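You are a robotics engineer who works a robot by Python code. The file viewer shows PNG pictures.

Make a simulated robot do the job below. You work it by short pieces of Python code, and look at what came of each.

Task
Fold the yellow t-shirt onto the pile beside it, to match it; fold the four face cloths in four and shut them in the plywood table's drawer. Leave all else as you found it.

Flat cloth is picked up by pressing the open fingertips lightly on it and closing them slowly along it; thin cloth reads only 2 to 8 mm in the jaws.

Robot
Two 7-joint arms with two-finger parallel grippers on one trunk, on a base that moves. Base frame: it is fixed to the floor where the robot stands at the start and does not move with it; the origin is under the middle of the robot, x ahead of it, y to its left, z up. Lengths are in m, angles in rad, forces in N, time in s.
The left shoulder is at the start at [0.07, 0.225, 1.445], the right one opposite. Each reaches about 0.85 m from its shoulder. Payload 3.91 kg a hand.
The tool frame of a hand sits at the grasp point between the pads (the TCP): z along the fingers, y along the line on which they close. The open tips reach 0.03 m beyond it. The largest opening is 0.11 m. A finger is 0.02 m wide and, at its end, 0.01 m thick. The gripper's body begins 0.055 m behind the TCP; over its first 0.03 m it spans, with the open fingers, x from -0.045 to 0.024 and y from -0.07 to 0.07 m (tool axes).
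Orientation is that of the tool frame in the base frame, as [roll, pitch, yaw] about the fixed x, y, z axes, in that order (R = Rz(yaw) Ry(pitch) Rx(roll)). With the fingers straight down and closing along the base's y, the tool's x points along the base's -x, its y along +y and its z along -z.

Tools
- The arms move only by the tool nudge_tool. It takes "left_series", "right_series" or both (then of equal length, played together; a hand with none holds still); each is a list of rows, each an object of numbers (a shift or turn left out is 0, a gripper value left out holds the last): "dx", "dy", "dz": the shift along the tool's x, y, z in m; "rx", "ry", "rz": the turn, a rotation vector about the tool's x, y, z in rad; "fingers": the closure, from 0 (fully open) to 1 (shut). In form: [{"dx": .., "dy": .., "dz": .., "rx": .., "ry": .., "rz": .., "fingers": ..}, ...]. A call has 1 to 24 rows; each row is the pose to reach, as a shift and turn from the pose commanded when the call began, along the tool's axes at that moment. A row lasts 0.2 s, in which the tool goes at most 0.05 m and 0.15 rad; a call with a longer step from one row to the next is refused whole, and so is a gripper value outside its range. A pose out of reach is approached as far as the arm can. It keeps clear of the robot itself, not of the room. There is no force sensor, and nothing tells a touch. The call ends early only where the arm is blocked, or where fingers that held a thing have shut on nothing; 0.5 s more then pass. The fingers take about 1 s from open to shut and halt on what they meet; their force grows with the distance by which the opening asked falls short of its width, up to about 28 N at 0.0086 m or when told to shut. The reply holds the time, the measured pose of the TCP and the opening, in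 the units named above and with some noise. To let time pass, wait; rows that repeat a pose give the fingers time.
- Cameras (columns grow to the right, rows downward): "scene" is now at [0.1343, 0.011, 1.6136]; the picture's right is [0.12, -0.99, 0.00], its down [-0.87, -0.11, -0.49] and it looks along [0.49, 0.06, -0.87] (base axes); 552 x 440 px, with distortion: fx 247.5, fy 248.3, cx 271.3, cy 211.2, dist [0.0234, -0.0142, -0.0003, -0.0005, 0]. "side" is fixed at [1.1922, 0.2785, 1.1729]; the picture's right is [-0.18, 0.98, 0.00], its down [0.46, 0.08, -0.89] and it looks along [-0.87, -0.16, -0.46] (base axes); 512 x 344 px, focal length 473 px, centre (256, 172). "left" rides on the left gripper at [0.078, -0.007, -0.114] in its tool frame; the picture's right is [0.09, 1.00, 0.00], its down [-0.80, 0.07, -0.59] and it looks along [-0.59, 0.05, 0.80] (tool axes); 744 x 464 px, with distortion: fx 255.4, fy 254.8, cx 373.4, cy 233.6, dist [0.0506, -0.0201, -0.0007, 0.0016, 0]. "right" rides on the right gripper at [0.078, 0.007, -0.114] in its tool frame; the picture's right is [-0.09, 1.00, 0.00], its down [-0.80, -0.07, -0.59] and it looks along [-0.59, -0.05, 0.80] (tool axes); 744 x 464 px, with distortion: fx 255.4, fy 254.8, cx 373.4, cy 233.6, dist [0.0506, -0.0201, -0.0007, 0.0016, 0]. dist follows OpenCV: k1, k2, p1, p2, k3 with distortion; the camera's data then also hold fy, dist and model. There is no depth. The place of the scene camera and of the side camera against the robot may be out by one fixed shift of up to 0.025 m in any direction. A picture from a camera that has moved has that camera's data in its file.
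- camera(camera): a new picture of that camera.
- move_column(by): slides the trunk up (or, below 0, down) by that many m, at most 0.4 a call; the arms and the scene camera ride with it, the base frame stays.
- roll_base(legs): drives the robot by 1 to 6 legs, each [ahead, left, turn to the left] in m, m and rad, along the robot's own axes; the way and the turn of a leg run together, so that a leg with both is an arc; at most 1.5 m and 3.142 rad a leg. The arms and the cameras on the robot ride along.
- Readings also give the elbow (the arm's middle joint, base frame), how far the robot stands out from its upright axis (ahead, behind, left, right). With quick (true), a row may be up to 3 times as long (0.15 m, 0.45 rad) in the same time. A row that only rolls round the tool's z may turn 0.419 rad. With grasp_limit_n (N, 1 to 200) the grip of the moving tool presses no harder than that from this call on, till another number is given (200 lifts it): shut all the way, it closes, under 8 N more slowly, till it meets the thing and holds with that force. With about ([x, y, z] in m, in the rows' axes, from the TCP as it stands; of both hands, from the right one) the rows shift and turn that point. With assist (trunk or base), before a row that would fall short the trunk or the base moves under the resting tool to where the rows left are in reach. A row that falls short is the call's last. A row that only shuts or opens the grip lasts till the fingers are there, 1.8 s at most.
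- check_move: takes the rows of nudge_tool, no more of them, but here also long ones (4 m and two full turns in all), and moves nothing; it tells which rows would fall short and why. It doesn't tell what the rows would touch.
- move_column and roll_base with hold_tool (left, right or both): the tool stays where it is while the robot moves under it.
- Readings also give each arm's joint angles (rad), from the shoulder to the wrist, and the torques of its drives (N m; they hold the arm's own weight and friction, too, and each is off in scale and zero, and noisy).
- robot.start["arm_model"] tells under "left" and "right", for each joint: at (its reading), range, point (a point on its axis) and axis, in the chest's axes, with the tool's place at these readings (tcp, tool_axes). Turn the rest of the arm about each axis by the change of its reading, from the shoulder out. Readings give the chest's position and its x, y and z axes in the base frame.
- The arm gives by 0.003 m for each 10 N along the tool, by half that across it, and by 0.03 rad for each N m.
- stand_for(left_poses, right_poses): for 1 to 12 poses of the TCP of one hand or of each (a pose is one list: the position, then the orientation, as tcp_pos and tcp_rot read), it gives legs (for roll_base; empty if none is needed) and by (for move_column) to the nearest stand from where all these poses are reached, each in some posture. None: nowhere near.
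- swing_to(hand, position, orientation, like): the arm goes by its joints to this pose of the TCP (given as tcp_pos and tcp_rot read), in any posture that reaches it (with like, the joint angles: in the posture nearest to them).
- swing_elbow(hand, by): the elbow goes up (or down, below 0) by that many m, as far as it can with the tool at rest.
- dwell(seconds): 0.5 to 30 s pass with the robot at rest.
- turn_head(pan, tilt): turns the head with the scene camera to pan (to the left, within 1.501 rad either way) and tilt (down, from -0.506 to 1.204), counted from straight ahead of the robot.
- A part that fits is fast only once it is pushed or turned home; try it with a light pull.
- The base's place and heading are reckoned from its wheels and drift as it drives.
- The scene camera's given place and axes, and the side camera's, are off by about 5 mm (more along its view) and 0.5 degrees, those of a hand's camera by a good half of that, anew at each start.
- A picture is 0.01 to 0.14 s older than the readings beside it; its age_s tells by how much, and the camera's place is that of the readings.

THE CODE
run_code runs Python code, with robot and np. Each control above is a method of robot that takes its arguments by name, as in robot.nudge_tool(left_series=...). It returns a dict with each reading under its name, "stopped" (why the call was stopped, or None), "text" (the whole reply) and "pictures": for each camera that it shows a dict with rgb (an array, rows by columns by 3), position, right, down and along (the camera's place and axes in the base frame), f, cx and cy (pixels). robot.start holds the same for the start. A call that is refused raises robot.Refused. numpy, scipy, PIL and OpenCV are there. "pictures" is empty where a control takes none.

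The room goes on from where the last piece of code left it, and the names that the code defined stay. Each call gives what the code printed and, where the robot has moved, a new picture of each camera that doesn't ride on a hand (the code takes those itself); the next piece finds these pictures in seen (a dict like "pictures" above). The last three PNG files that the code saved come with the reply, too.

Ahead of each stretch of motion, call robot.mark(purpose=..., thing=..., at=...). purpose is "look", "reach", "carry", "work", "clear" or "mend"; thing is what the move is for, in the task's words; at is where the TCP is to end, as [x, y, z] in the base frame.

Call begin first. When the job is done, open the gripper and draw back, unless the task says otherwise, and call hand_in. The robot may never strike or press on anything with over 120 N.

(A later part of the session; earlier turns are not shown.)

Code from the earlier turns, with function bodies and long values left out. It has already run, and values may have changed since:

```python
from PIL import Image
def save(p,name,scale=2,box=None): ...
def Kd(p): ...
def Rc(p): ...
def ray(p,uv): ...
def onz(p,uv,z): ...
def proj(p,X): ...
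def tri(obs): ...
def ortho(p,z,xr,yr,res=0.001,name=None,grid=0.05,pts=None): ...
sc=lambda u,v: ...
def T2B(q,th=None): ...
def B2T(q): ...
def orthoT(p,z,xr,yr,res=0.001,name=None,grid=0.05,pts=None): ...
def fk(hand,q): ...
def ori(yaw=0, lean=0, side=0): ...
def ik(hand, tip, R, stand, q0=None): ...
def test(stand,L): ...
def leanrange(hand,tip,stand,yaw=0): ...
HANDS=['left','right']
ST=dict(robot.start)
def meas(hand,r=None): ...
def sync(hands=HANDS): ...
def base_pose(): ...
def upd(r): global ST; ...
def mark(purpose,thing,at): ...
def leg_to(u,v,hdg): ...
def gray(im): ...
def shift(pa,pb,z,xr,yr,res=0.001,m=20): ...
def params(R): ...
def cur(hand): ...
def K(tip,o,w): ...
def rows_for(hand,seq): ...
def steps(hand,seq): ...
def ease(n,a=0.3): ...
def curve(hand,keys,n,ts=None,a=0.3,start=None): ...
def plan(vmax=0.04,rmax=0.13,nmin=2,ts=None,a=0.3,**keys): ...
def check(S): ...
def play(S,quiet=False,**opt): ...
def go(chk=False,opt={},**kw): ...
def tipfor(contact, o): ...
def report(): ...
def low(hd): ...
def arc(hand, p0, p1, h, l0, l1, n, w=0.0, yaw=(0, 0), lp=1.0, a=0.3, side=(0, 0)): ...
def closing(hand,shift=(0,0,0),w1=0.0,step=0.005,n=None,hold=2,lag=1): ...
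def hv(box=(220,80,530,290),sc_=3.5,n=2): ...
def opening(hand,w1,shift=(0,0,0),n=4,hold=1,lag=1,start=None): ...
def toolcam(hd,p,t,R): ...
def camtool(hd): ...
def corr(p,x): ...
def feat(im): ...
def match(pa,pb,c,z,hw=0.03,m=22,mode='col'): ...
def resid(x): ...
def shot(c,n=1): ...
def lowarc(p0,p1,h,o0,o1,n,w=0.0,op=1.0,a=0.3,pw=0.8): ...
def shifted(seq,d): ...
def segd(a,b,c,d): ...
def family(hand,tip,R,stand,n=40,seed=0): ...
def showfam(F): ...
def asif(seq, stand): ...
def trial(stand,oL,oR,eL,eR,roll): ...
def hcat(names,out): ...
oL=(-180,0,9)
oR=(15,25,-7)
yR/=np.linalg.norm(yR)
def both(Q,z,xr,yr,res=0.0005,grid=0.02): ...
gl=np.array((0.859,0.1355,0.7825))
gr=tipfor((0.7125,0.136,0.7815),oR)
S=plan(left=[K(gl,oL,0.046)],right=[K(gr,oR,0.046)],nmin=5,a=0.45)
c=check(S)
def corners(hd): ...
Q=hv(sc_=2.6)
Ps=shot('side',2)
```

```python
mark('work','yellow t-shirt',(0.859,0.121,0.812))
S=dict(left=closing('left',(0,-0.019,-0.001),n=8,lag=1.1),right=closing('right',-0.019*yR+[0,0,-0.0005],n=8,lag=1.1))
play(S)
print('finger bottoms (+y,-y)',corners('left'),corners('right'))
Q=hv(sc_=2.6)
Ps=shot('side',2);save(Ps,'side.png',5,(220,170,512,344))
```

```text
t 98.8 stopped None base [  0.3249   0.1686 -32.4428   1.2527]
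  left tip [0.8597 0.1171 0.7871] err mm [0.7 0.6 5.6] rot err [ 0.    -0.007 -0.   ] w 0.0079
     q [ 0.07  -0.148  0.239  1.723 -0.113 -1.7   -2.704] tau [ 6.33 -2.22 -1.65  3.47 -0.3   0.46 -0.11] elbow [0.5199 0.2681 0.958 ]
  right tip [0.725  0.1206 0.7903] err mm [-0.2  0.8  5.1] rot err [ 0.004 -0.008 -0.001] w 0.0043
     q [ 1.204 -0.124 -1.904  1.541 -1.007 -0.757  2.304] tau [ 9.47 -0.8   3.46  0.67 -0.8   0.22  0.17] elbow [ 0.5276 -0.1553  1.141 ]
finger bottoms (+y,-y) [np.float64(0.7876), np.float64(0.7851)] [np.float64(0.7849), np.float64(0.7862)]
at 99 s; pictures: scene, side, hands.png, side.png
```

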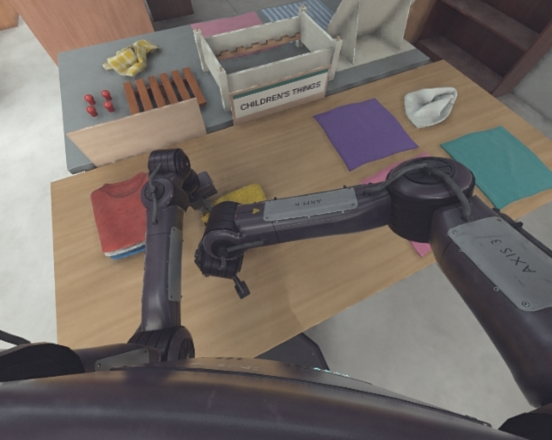

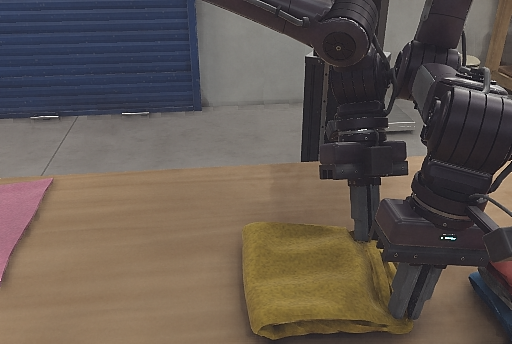

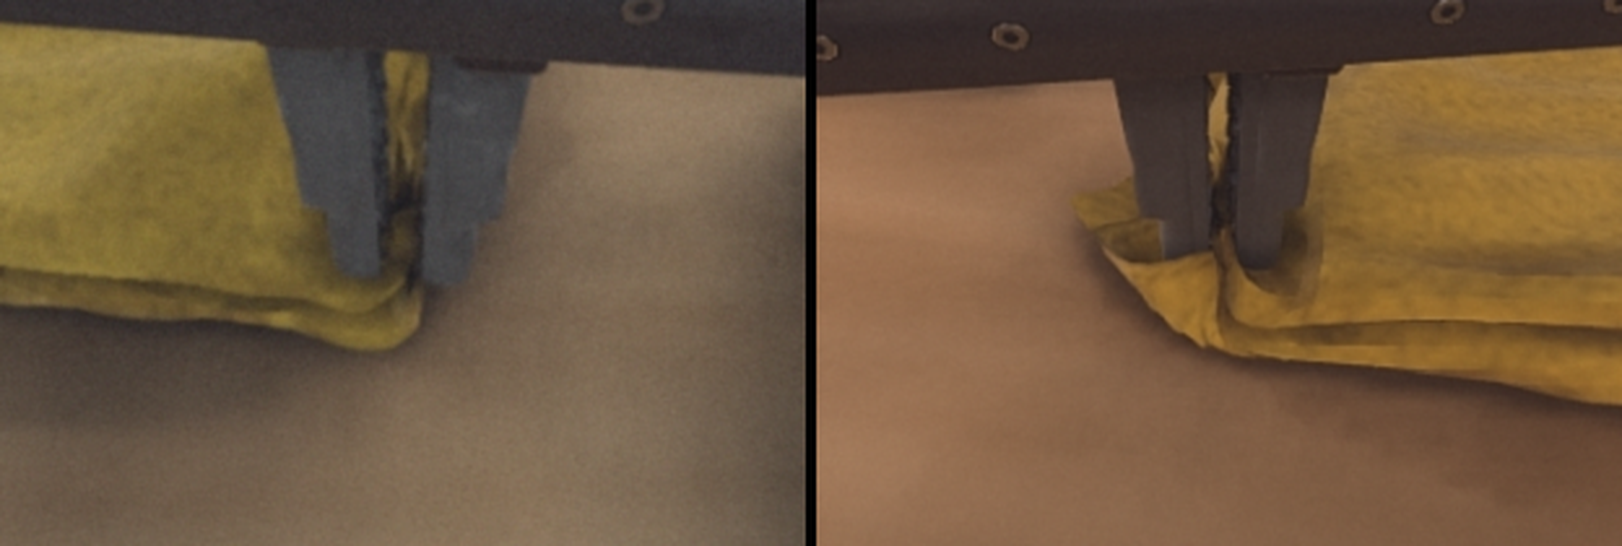

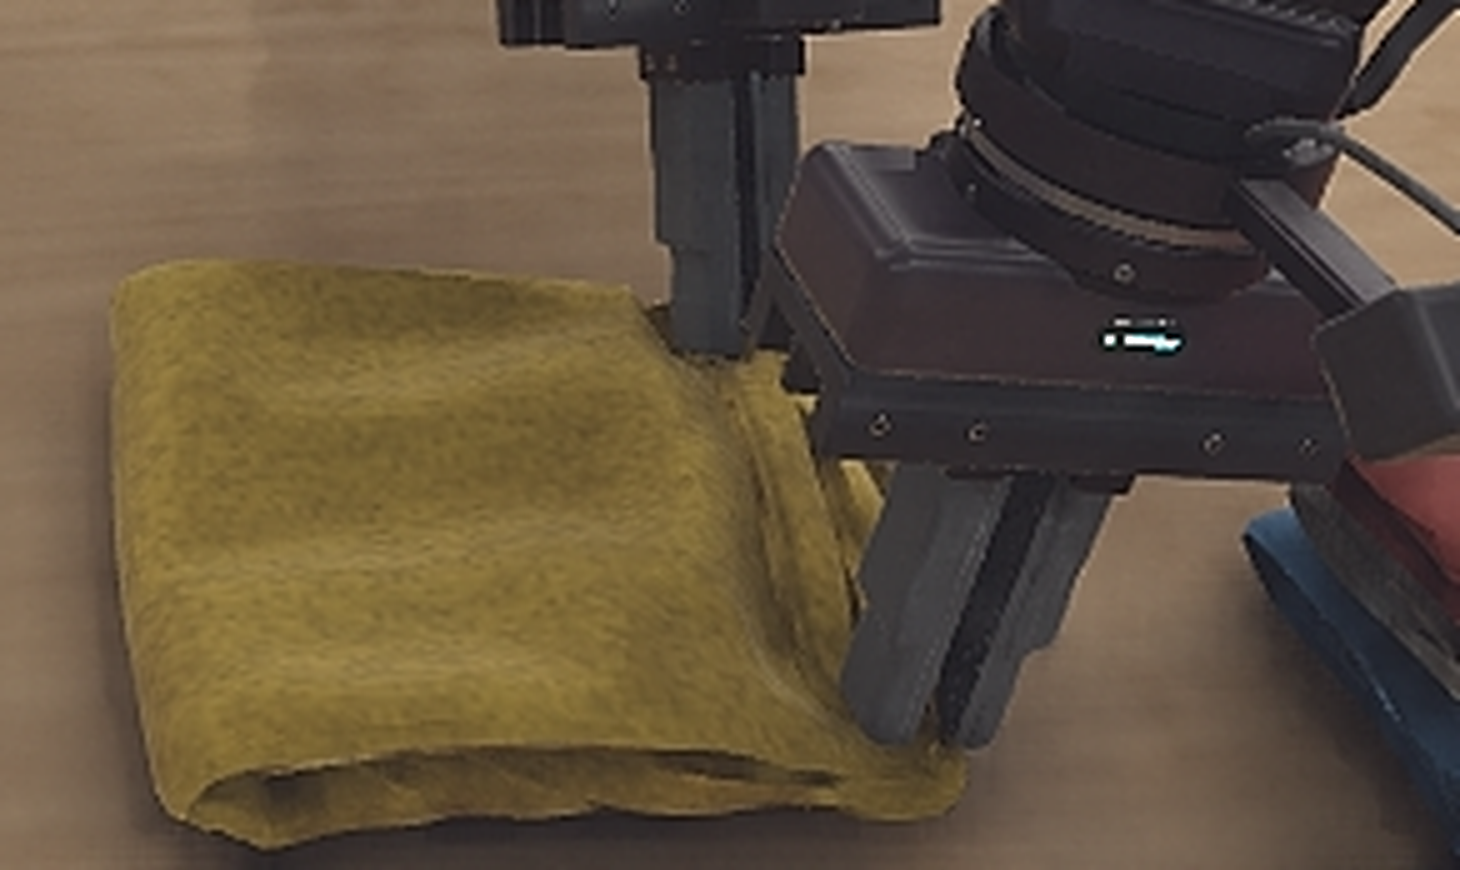

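```python
Q={'right':shot('right',2)}
orthoT(Q['right'],0.784,(0.66,0.8),(0.04,0.2),0.0002,'a.png',0.02)
for o in [(45,10,-12),(45,15,-12),(55,10,-12),(50,5,-14),(60,5,-14)]:
    y=ori(*o)[:,1]*[1,1,0];y/=np.linalg.norm(y)
    g=np.array([0.707,0.129,0.785])
    S=plan(right=[K((0.72,0.13,0.802),(25,20,-8),0.04),K(g+[0,0,0.012],o,0.044),K(g,o,0.044),K(g-0.019*y,o,0.044)],nmin=10)
    print(o);check(S)
```

```text
(45, 10, -12)
check: every row is in reach
(45, 15, -12)
check: every row is in reach
(55, 10, -12)
check: every row is in reach
(50, 5, -14)
check: right hand would fall short: row 10, 11, 12, 13 (row 10: the arm would meet the other arm; short by 0.003 m and 0.087 rad; another posture of the arm reaches the last pose; with assist the robot looks for a place from which the rows are in reach)
(60, 5, -14)
check: every row is in reach
at 99 s; pictures: scene, side, a.png
```

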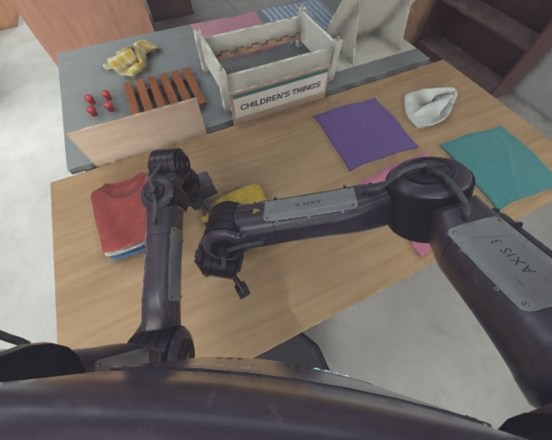

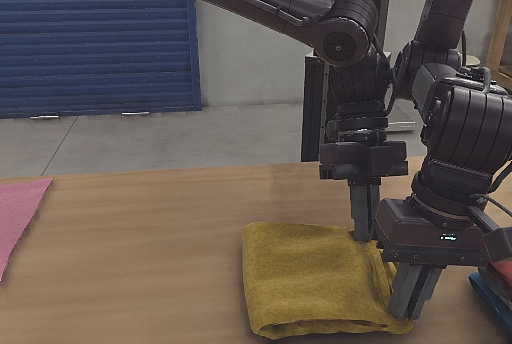

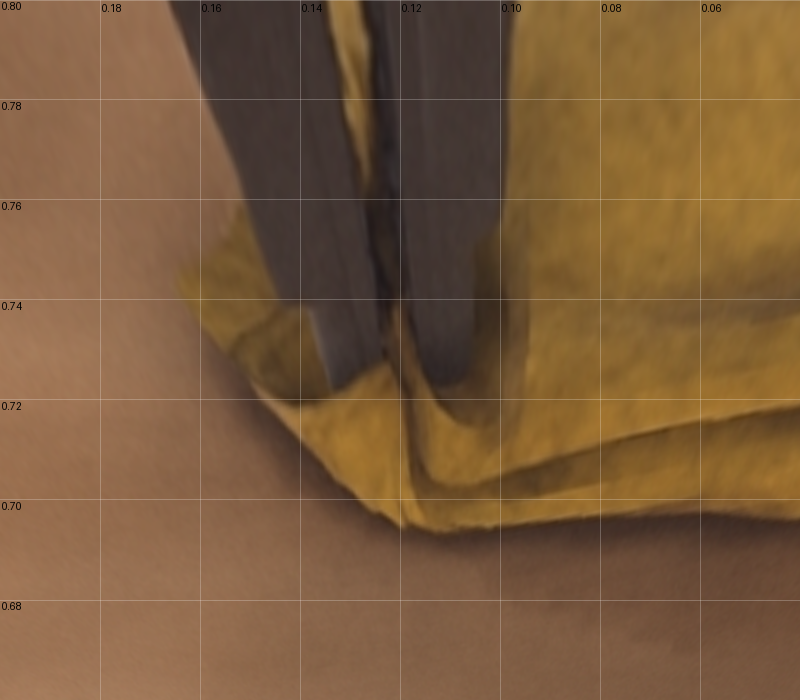

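```python
oR2=(50,10,-12)
y2=ori(*oR2)[:,1]*[1,1,0];y2/=np.linalg.norm(y2)
S=dict(right=opening('right',0.04,0.018*yR+[0,0,0.005],n=4,hold=1))
S['right']+=curve('right',[K((0.718,0.135,0.803),(25,20,-9),0.044),K((0.708,0.129,0.803),oR2,0.046)],7,start=S['right'][-1])
print(steps('right',S['right']));c=check(S);assert 'every row' in c['text']
mark('mend','yellow t-shirt',(0.70,0.13,0.815))
play(S)
Q=hv(sc_=2.6)
orthoT(Q['right'],0.784,(0.66,0.8),(0.04,0.2),0.0002,'a.png',0.02);
```

```text
(np.float64(0.006586988217132354), np.float64(0.12426962606534202))
check: every row is in reach
t 102.3 stopped None base [  0.3249   0.1686 -32.4428   1.2527]
  left tip [0.8599 0.1165 0.7871] err mm [ 0.9 -0.   5.6] rot err [ 0.    -0.005 -0.   ] w 0.0079
     q [ 0.07  -0.15   0.239  1.726 -0.113 -1.7   -2.704] tau [ 5.84 -1.64 -1.3   3.7  -0.25  0.42 -0.08] elbow [0.5189 0.2684 0.958 ]
  right tip [0.7072 0.1277 0.8034] err mm [-0.8 -1.3  0.4] rot err [-0.001 -0.001 -0.002] w 0.0442
     q [ 1.325 -0.222 -1.911  1.494 -1.15  -0.469  1.836] tau [12.5  -2.76  7.42  1.32  0.08 -0.33  0.2 ] elbow [ 0.5462 -0.1347  1.176 ]
at 103 s; pictures: scene, side, hands.png, a.png
```

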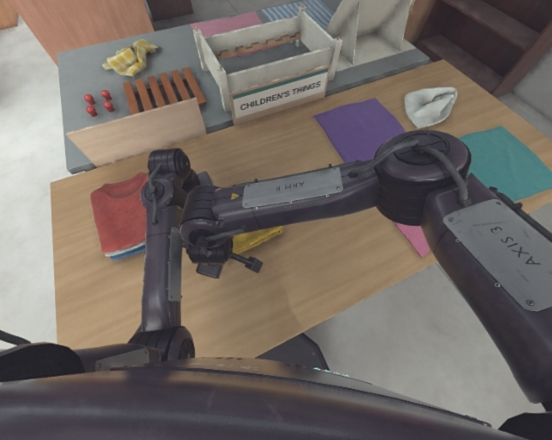

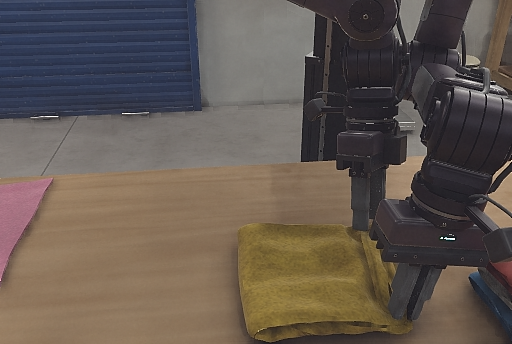

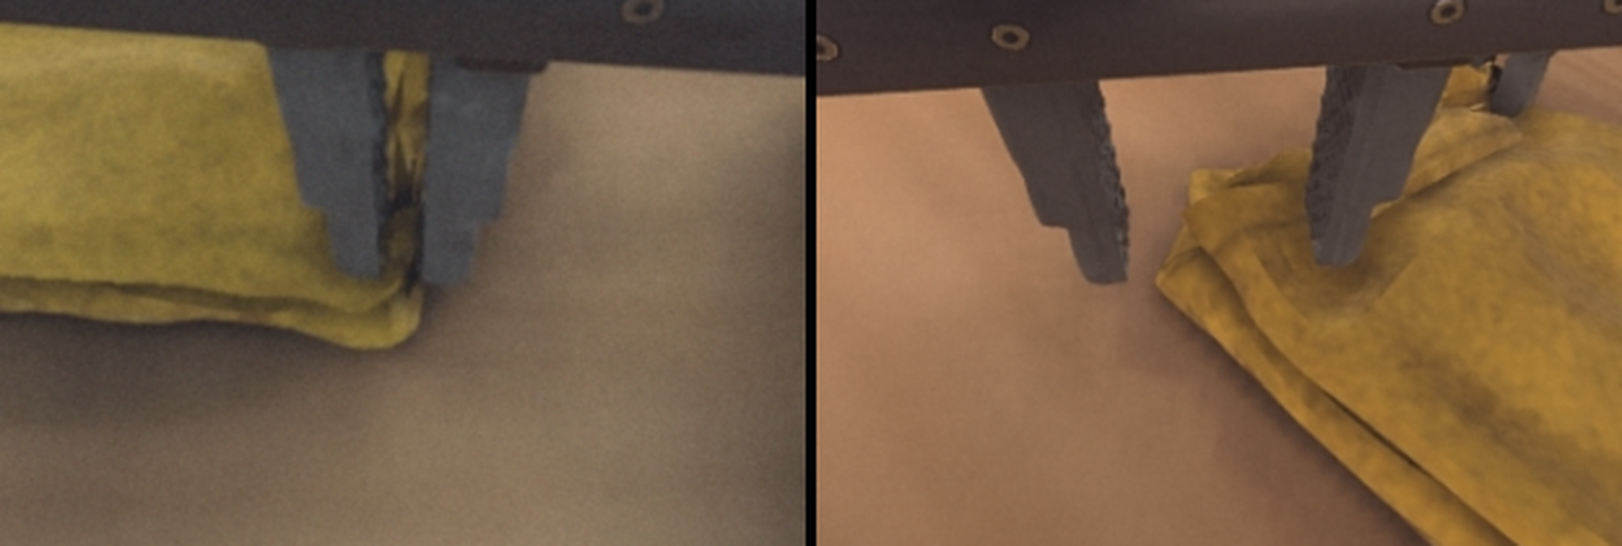

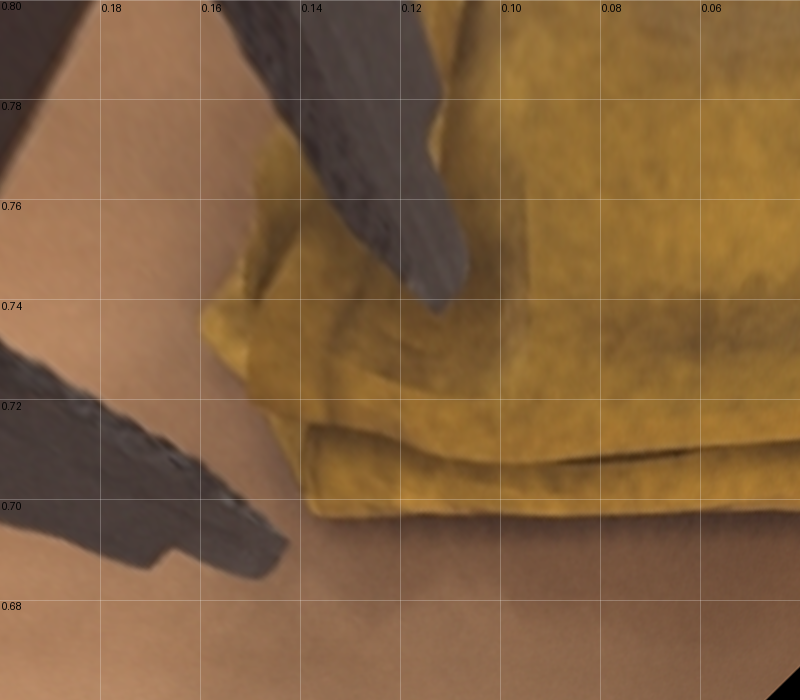

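```python
def tip_low(xy,o,w,zlow):
    R=ori(*o);m=min((R@[sx*0.01,sg*(w/2+e),0])[2] for sx in(-1,1) for sg in (1,-1) for e in (0,0.008))
    return np.array([xy[0],xy[1],zlow-m])
oR2=(50,10,-11)
g=tip_low((0.7135,0.130),oR2,0.042,0.7788)
S=plan(right=[K(g,oR2,0.04)],nmin=4,a=0.45)
for k in S['right']: k[6]=0.04
play(S);print(corners('right'))
Q=hv(sc_=2.6);Image.open('hands.png').save('a.png')
play(dict(right=closing('right',-0.016*y2+[0,0,-0.003],n=7,lag=1.0)));print(corners('right'))
Q=hv(sc_=2.6)
```

```text
t 105.4 stopped None base [  0.3249   0.1685 -32.4428   1.2533]
  left tip [0.8597 0.1165 0.7872] err mm [ 0.7 -0.   5.7] rot err [ 0.    -0.007 -0.   ] w 0.0078
     q [ 0.07  -0.15   0.239  1.724 -0.113 -1.698 -2.704] tau [ 5.77 -1.48 -1.67  3.28 -0.27  0.47 -0.08] elbow [0.5189 0.2684 0.958 ]
  right tip [0.712  0.1291 0.7874] err mm [-1.5 -0.9  1.4] rot err [0.002 0.    0.002] w 0.0402
     q [ 1.307 -0.232 -1.944  1.435 -1.091 -0.44   1.784] tau [11.49 -2.46  7.17  1.31  0.28 -0.11  0.03] elbow [ 0.5464 -0.1306  1.171 ]
[np.float64(0.7804), np.float64(0.7894)]
t 107.6 stopped None base [  0.3249   0.1686 -32.4428   1.2532]
  left tip [0.8595 0.1166 0.7871] err mm [0.5 0.1 5.6] rot err [-0.002 -0.007 -0.   ] w 0.0078
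     q [ 0.07  -0.148  0.239  1.721 -0.113 -1.696 -2.704] tau [ 6.14 -1.31 -1.69  3.34 -0.27  0.27 -0.07] elbow [0.5199 0.2681 0.958 ]
  right tip [0.7237 0.1203 0.7872] err mm [-1.6  1.   4.2] rot err [-0.002 -0.    -0.002] w 0.0062
     q [ 1.311 -0.227 -1.941  1.398 -1.084 -0.421  1.749] tau [11.57 -0.11  4.33 -0.71 -0.07 -0.2   0.07] elbow [ 0.5458 -0.1325  1.172 ]
[np.float64(0.7834), np.float64(0.7861)]
at 108 s; pictures: scene, side, a.png, hands.png
```

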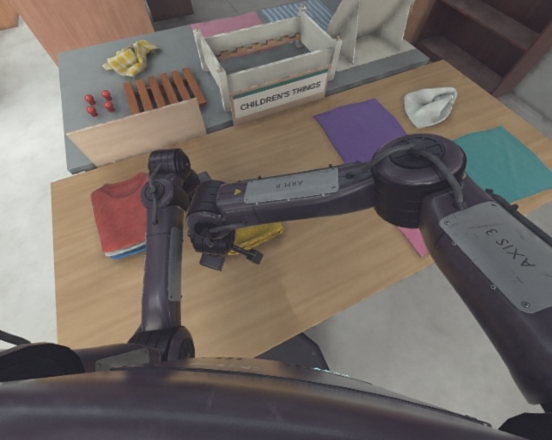

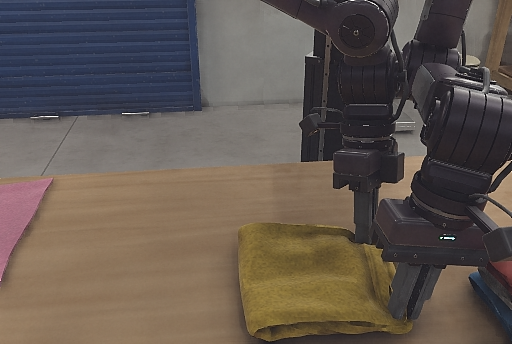

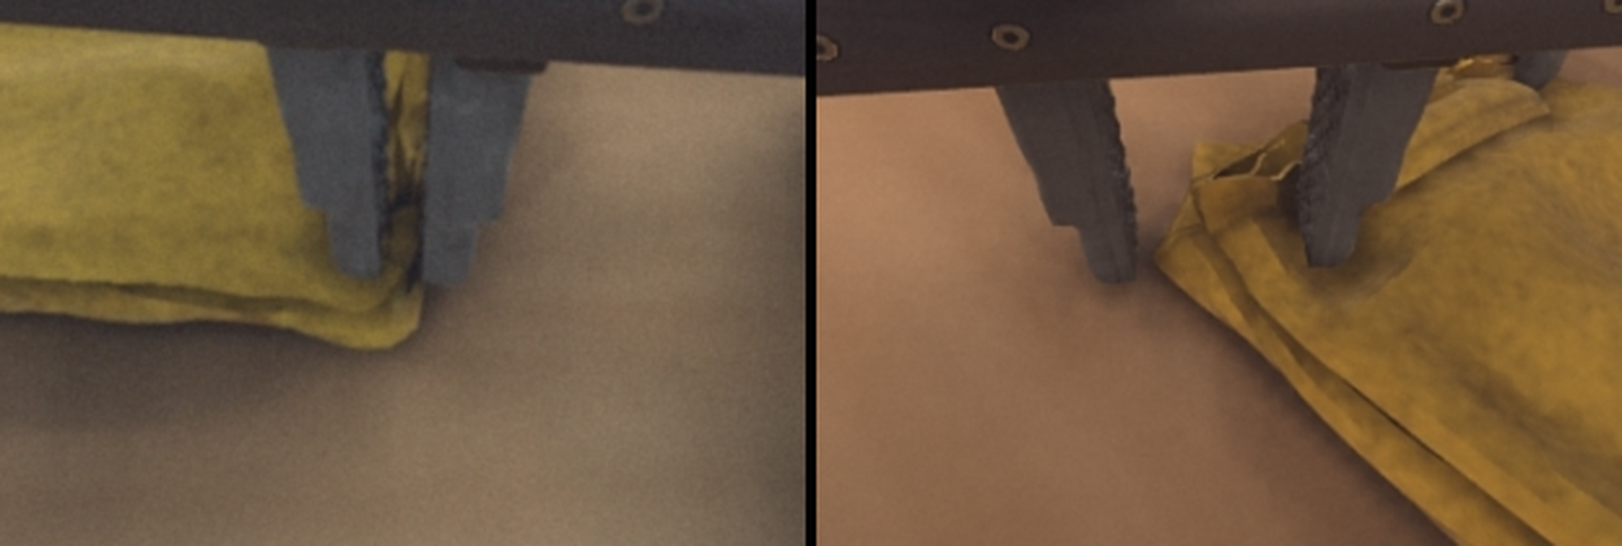

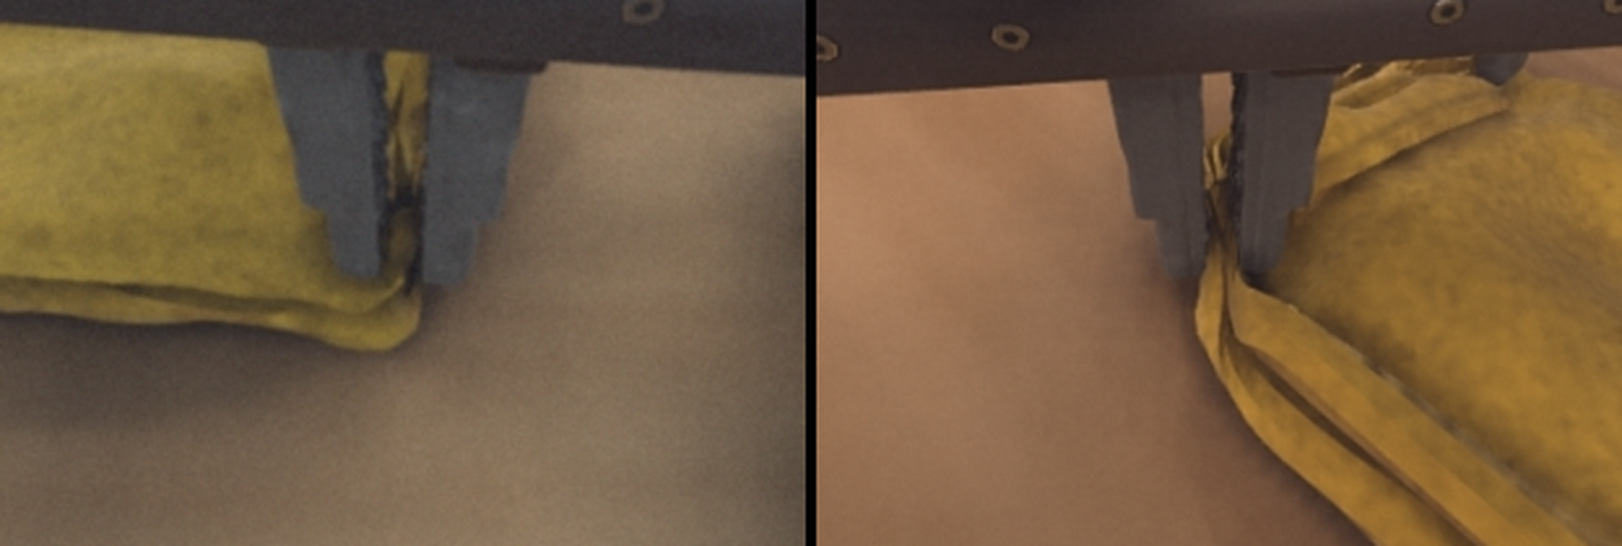

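```python
def seqs(zt,F,zs,tilt=25,endt=0):
    # everything expressed as if the trunk were already at zt
    b=base_pose();now=(b[0],b[1],b[2],zt);dz=zt-b[3]
    Ff=(F[0],F[1],F[2],zt)
    L1=asif([K((0.81,0.387,zs),(-90,10,tilt),0)],Ff);R1=asif([K((0.81,0.252,zs),(72,15,-tilt),0)],Ff)
    L2=asif([K((0.83,0.387,1.0),(-90,10,tilt*0.8),0),K((0.92,0.387,0.94),(-90,8,tilt*0.4),0),K((0.992,0.387,0.85),(-90,5,endt),0)],Ff)
    R2=asif([K((0.83,0.252,1.0),(72,15,-tilt*0.8),0),K((0.92,0.252,0.94),(66,12,-tilt*0.4),0),K((0.992,0.252,0.85),(60,10,-endt),0)],Ff)
    return L1,R1,L2,R2
for zt,F in [(1.34,(0.39,0.18,9)),(1.32,(0.40,0.17,9)),(1.36,(0.40,0.17,12))]:
    L1,R1,L2,R2=seqs(zt,F,1.05)
    A=plan(vmax=0.06,rmax=0.2,left=L1,right=R1)
    B=dict(left=curve('left',L2,8,start=L1[-1]),right=curve('right',R2,8,start=R1[-1]))
    print(zt,F,len(A['left']),np.round(L1[0],3),np.round(R1[0],3));check({hd:A[hd]+B[hd] for hd in HANDS})
```

```text
1.34 (0.39, 0.18, 9) 6 [   0.777    0.046    0.963 -131.443   10.      25.       0.   ] [  0.687  -0.055   0.963  30.557  15.    -25.      0.   ]
check: every row is in reach
1.32 (0.4, 0.17, 9) 6 [   0.776    0.06     0.983 -131.443   10.      25.       0.   ] [  0.687  -0.041   0.983  30.557  15.    -25.      0.   ]
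check: every row is in reach
1.36 (0.4, 0.17, 12) 6 [   0.77     0.036    0.943 -134.443   10.      25.       0.   ] [  0.675  -0.06    0.943  27.557  15.    -25.      0.   ]
check: left hand would fall short: row 11, 12, 13, 14 (row 11: the arm would meet the robot's body; short by 0.03 m and 0.052 rad; the last pose is in reach with the trunk moved by -0.1 m; with assist the robot looks for a place from which the rows are in reach)
at 108 s; pictures: scene, side
```

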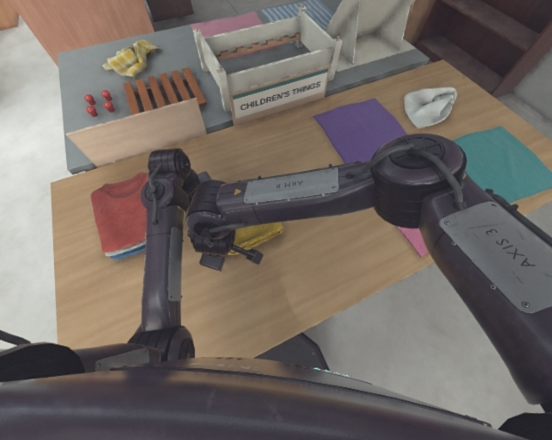

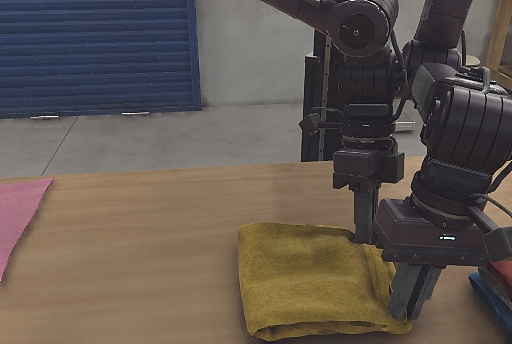

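```python
mark('carry','yellow t-shirt',(0.99,0.387,0.88))
r=robot.move_column(by=0.08);upd(r);sync();report()
Q=hv(box=(150,0,600,290),sc_=1.8)
Ps=shot('side',2);save(Ps,'side.png',4,(150,80,512,344))
```

```text
t 109.3 stopped None base [  0.3249   0.1685 -32.4428   1.3326]
  left tip [0.8587 0.1158 0.8604] err mm [0. 0. 0.] rot err [0. 0. 0.] w 0.0052
     q [ 0.065 -0.152  0.243  1.716 -0.133 -1.691 -2.686] tau [10.18 -1.19 -1.22  7.93 -0.28  0.14 -0.1 ] elbow [0.5179 0.2687 1.037 ]
  right tip [0.7249 0.1176 0.8626] err mm [0. 0. 0.] rot err [0. 0. 0.] w 0.0061
     q [ 1.314 -0.225 -1.953  1.401 -1.073 -0.417  1.752] tau [13.6  -2.17  7.86  1.68  0.03 -0.16  0.16] elbow [ 0.5458 -0.1325  1.2519]
at 110 s; pictures: scene, side, hands.png, side.png
```

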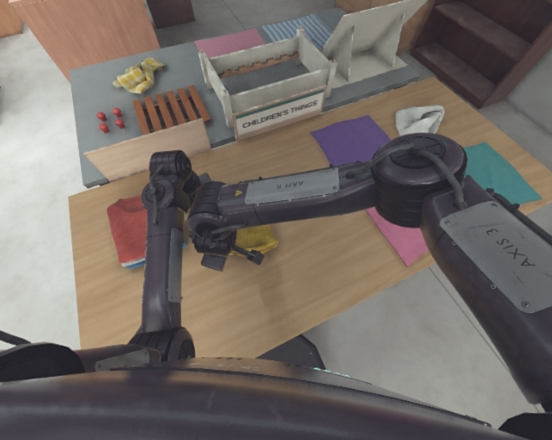

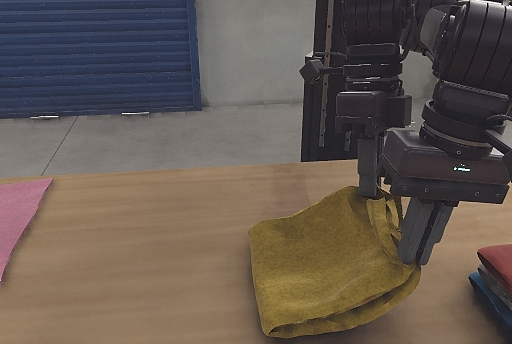

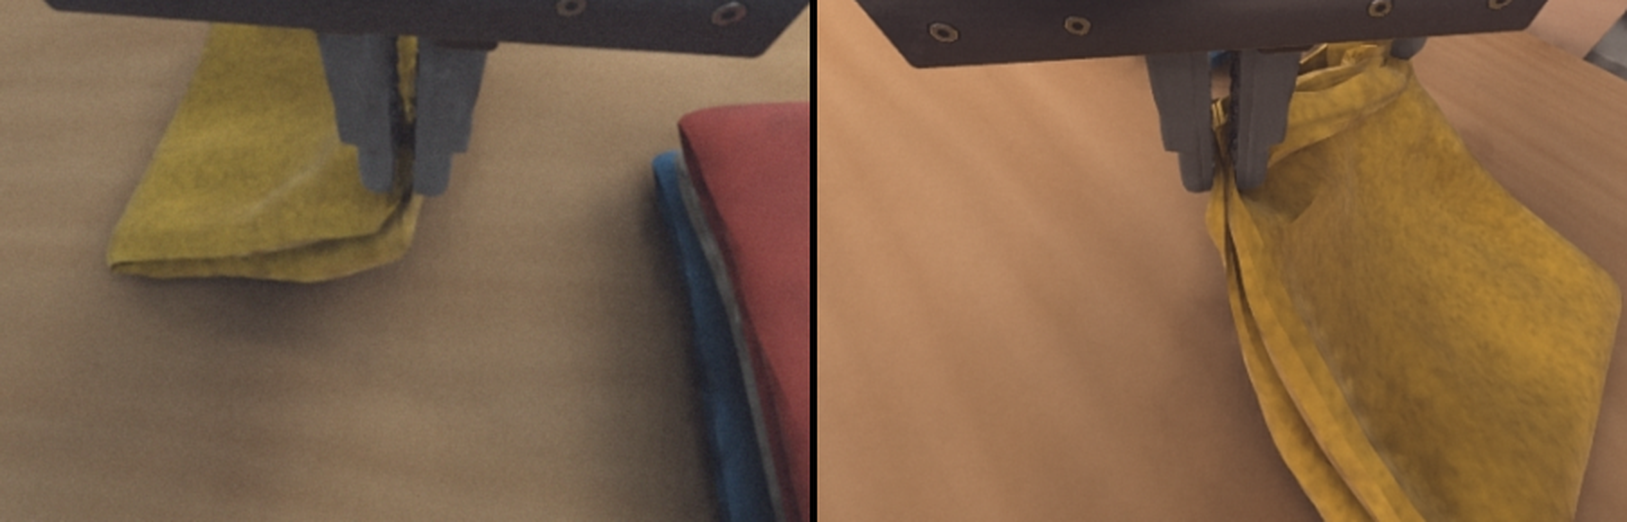

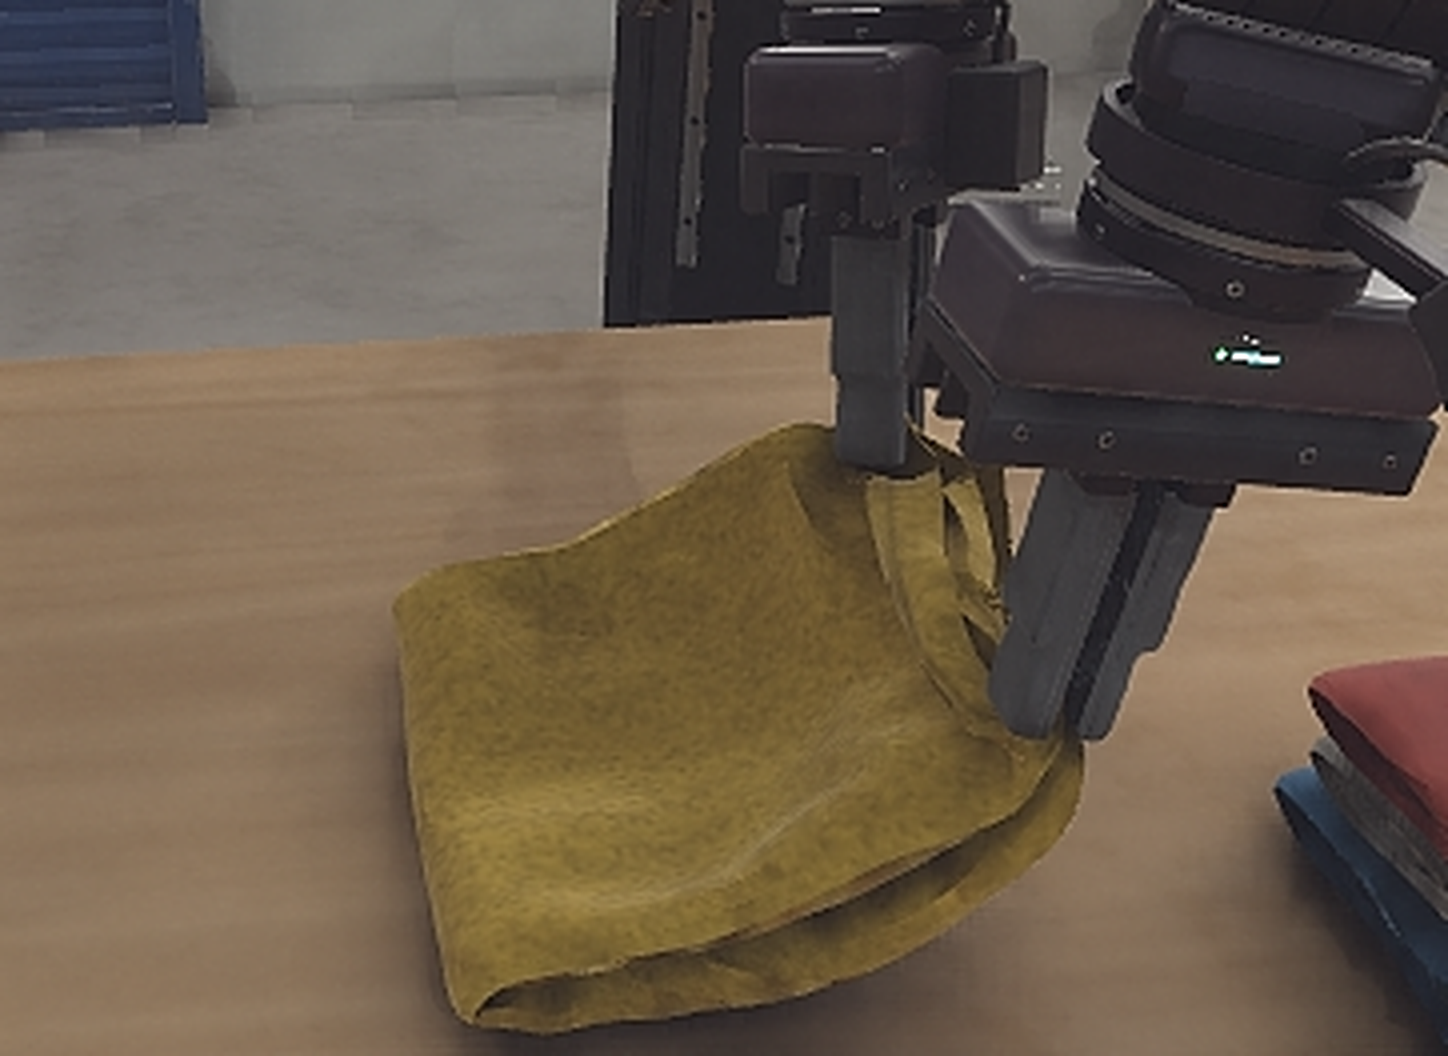

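```python
F=(0.395,0.175,9,base_pose()[3])
L1=asif([K((0.81,0.389,1.05),(-90,10,25),0)],F);R1=asif([K((0.81,0.250,1.05),(75,15,-25),0)],F)
S=plan(vmax=0.03,left=[K((0.835,0.05,0.95),(-168,4,18),0)]+L1,right=[K((0.70,0.025,0.95),(30,15,-12),0)]+R1,nmin=14)
print(len(S['left']),[round(np.linalg.norm(a[:3]-b[:3]),3) for a,b in zip(S['left'],S['right'])])
c=check(S);assert 'every row' in c['text']
play(S)
Q=hv(box=(150,0,600,290),sc_=1.8)
Ps=shot('side',2);save(Ps,'side.png',3)
```

```text
14 [np.float64(0.134), np.float64(0.135), np.float64(0.136), np.float64(0.136), np.float64(0.135), np.float64(0.133), np.float64(0.132), np.float64(0.131), np.float64(0.131), np.float64(0.131), np.float64(0.132), np.float64(0.135), np.float64(0.137), np.float64(0.139)]
check: every row is in reach
t 113.8 stopped None base [  0.3249   0.1685 -32.4428   1.3326]
  left tip [0.7772 0.054  1.051 ] err mm [-0.4 -0.3  1. ] rot err [-0.005 -0.    -0.   ] w 0.0049
     q [-0.026  0.087 -0.293  2.339  0.604 -1.869 -1.923] tau [ 6.49 -1.62  1.42  6.47 -0.27  0.59 -0.07] elbow [0.527  0.3348 1.033 ]
  right tip [ 0.6853 -0.0504  1.0502] err mm [-0.3 -0.4  0.2] rot err [ 0.001 -0.002  0.001] w 0.0061
     q [ 1.958  0.154 -1.946  2.131 -1.251 -0.323  2.433] tau [13.9   2.21  6.3  -1.3  -0.76 -0.35  0.17] elbow [ 0.4879 -0.2301  1.439 ]
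at 115 s; pictures: scene, side, hands.png, side.png
```

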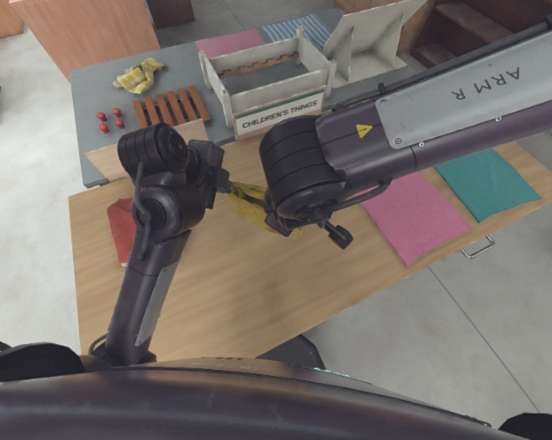

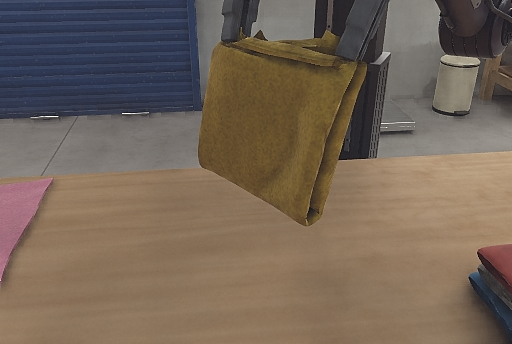

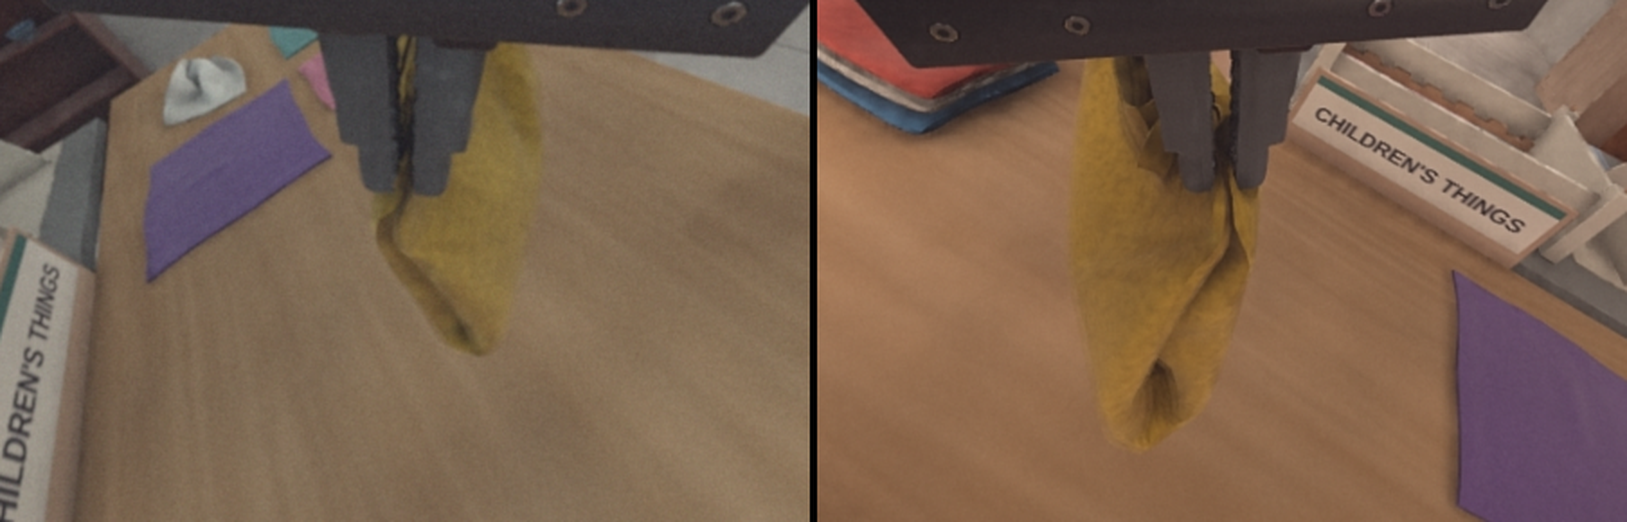

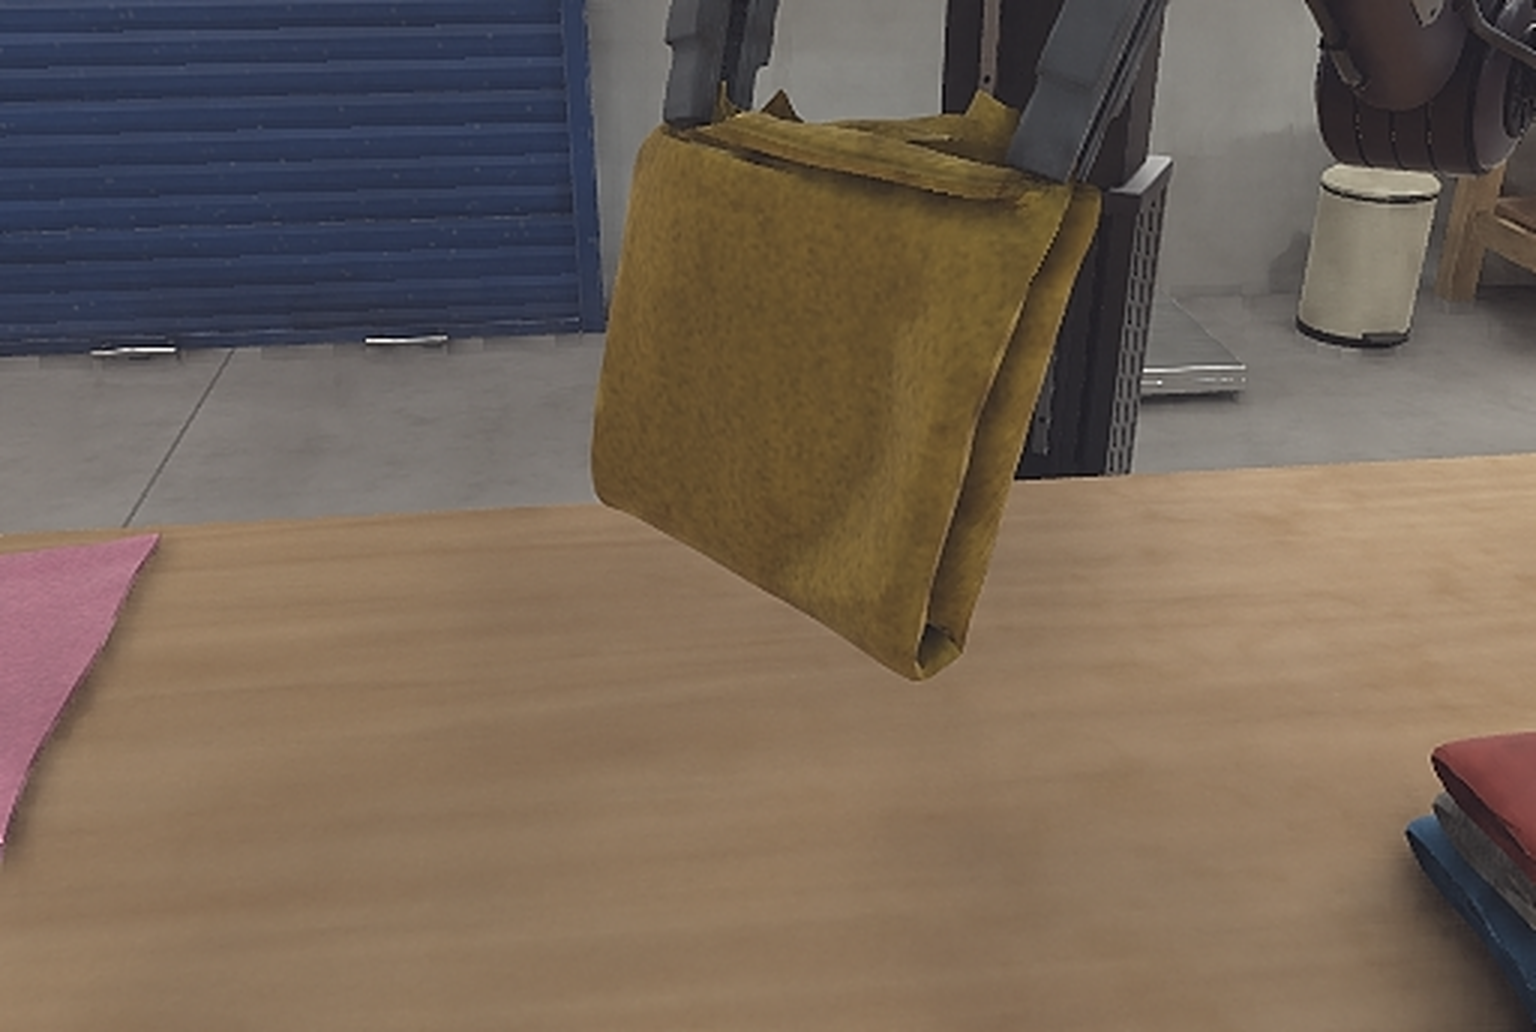

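```python
r=robot.roll_base(legs=[leg_to(0.395,0.175,9)]);upd(r);sync();report()
Q=hv(box=(100,0,650,290),sc_=1.5)
Ps=shot('side',2);save(Ps,'side.png',3)
Sc=shot('scene',2)
both(Q,0.83,(0.76,1.1),(0.15,0.5),0.0005)
```

```text
t 120.4 stopped None base [ 0.3989  0.1764 10.8728  1.3326]
  left tip [0.807  0.398  1.0513] err mm [0. 0. 0.] rot err [0. 0. 0.] w 0.0048
     q [-0.026  0.086 -0.29   2.339  0.604 -1.869 -1.925] tau [ 6.44 -0.72  0.97  6.65 -0.27  0.6   0.  ] elbow [0.4337 0.4321 1.033 ]
  right tip [0.8111 0.2586 1.0499] err mm [0. 0. 0.] rot err [0. 0. 0.] w 0.0052
     q [ 1.958  0.154 -1.946  2.129 -1.253 -0.321  2.436] tau [13.67  1.41  6.26 -1.06 -0.63 -0.36  0.08] elbow [ 0.7901 -0.0074  1.439 ]
at 122 s; pictures: scene, side, hands.png, side.png, ab.png
```

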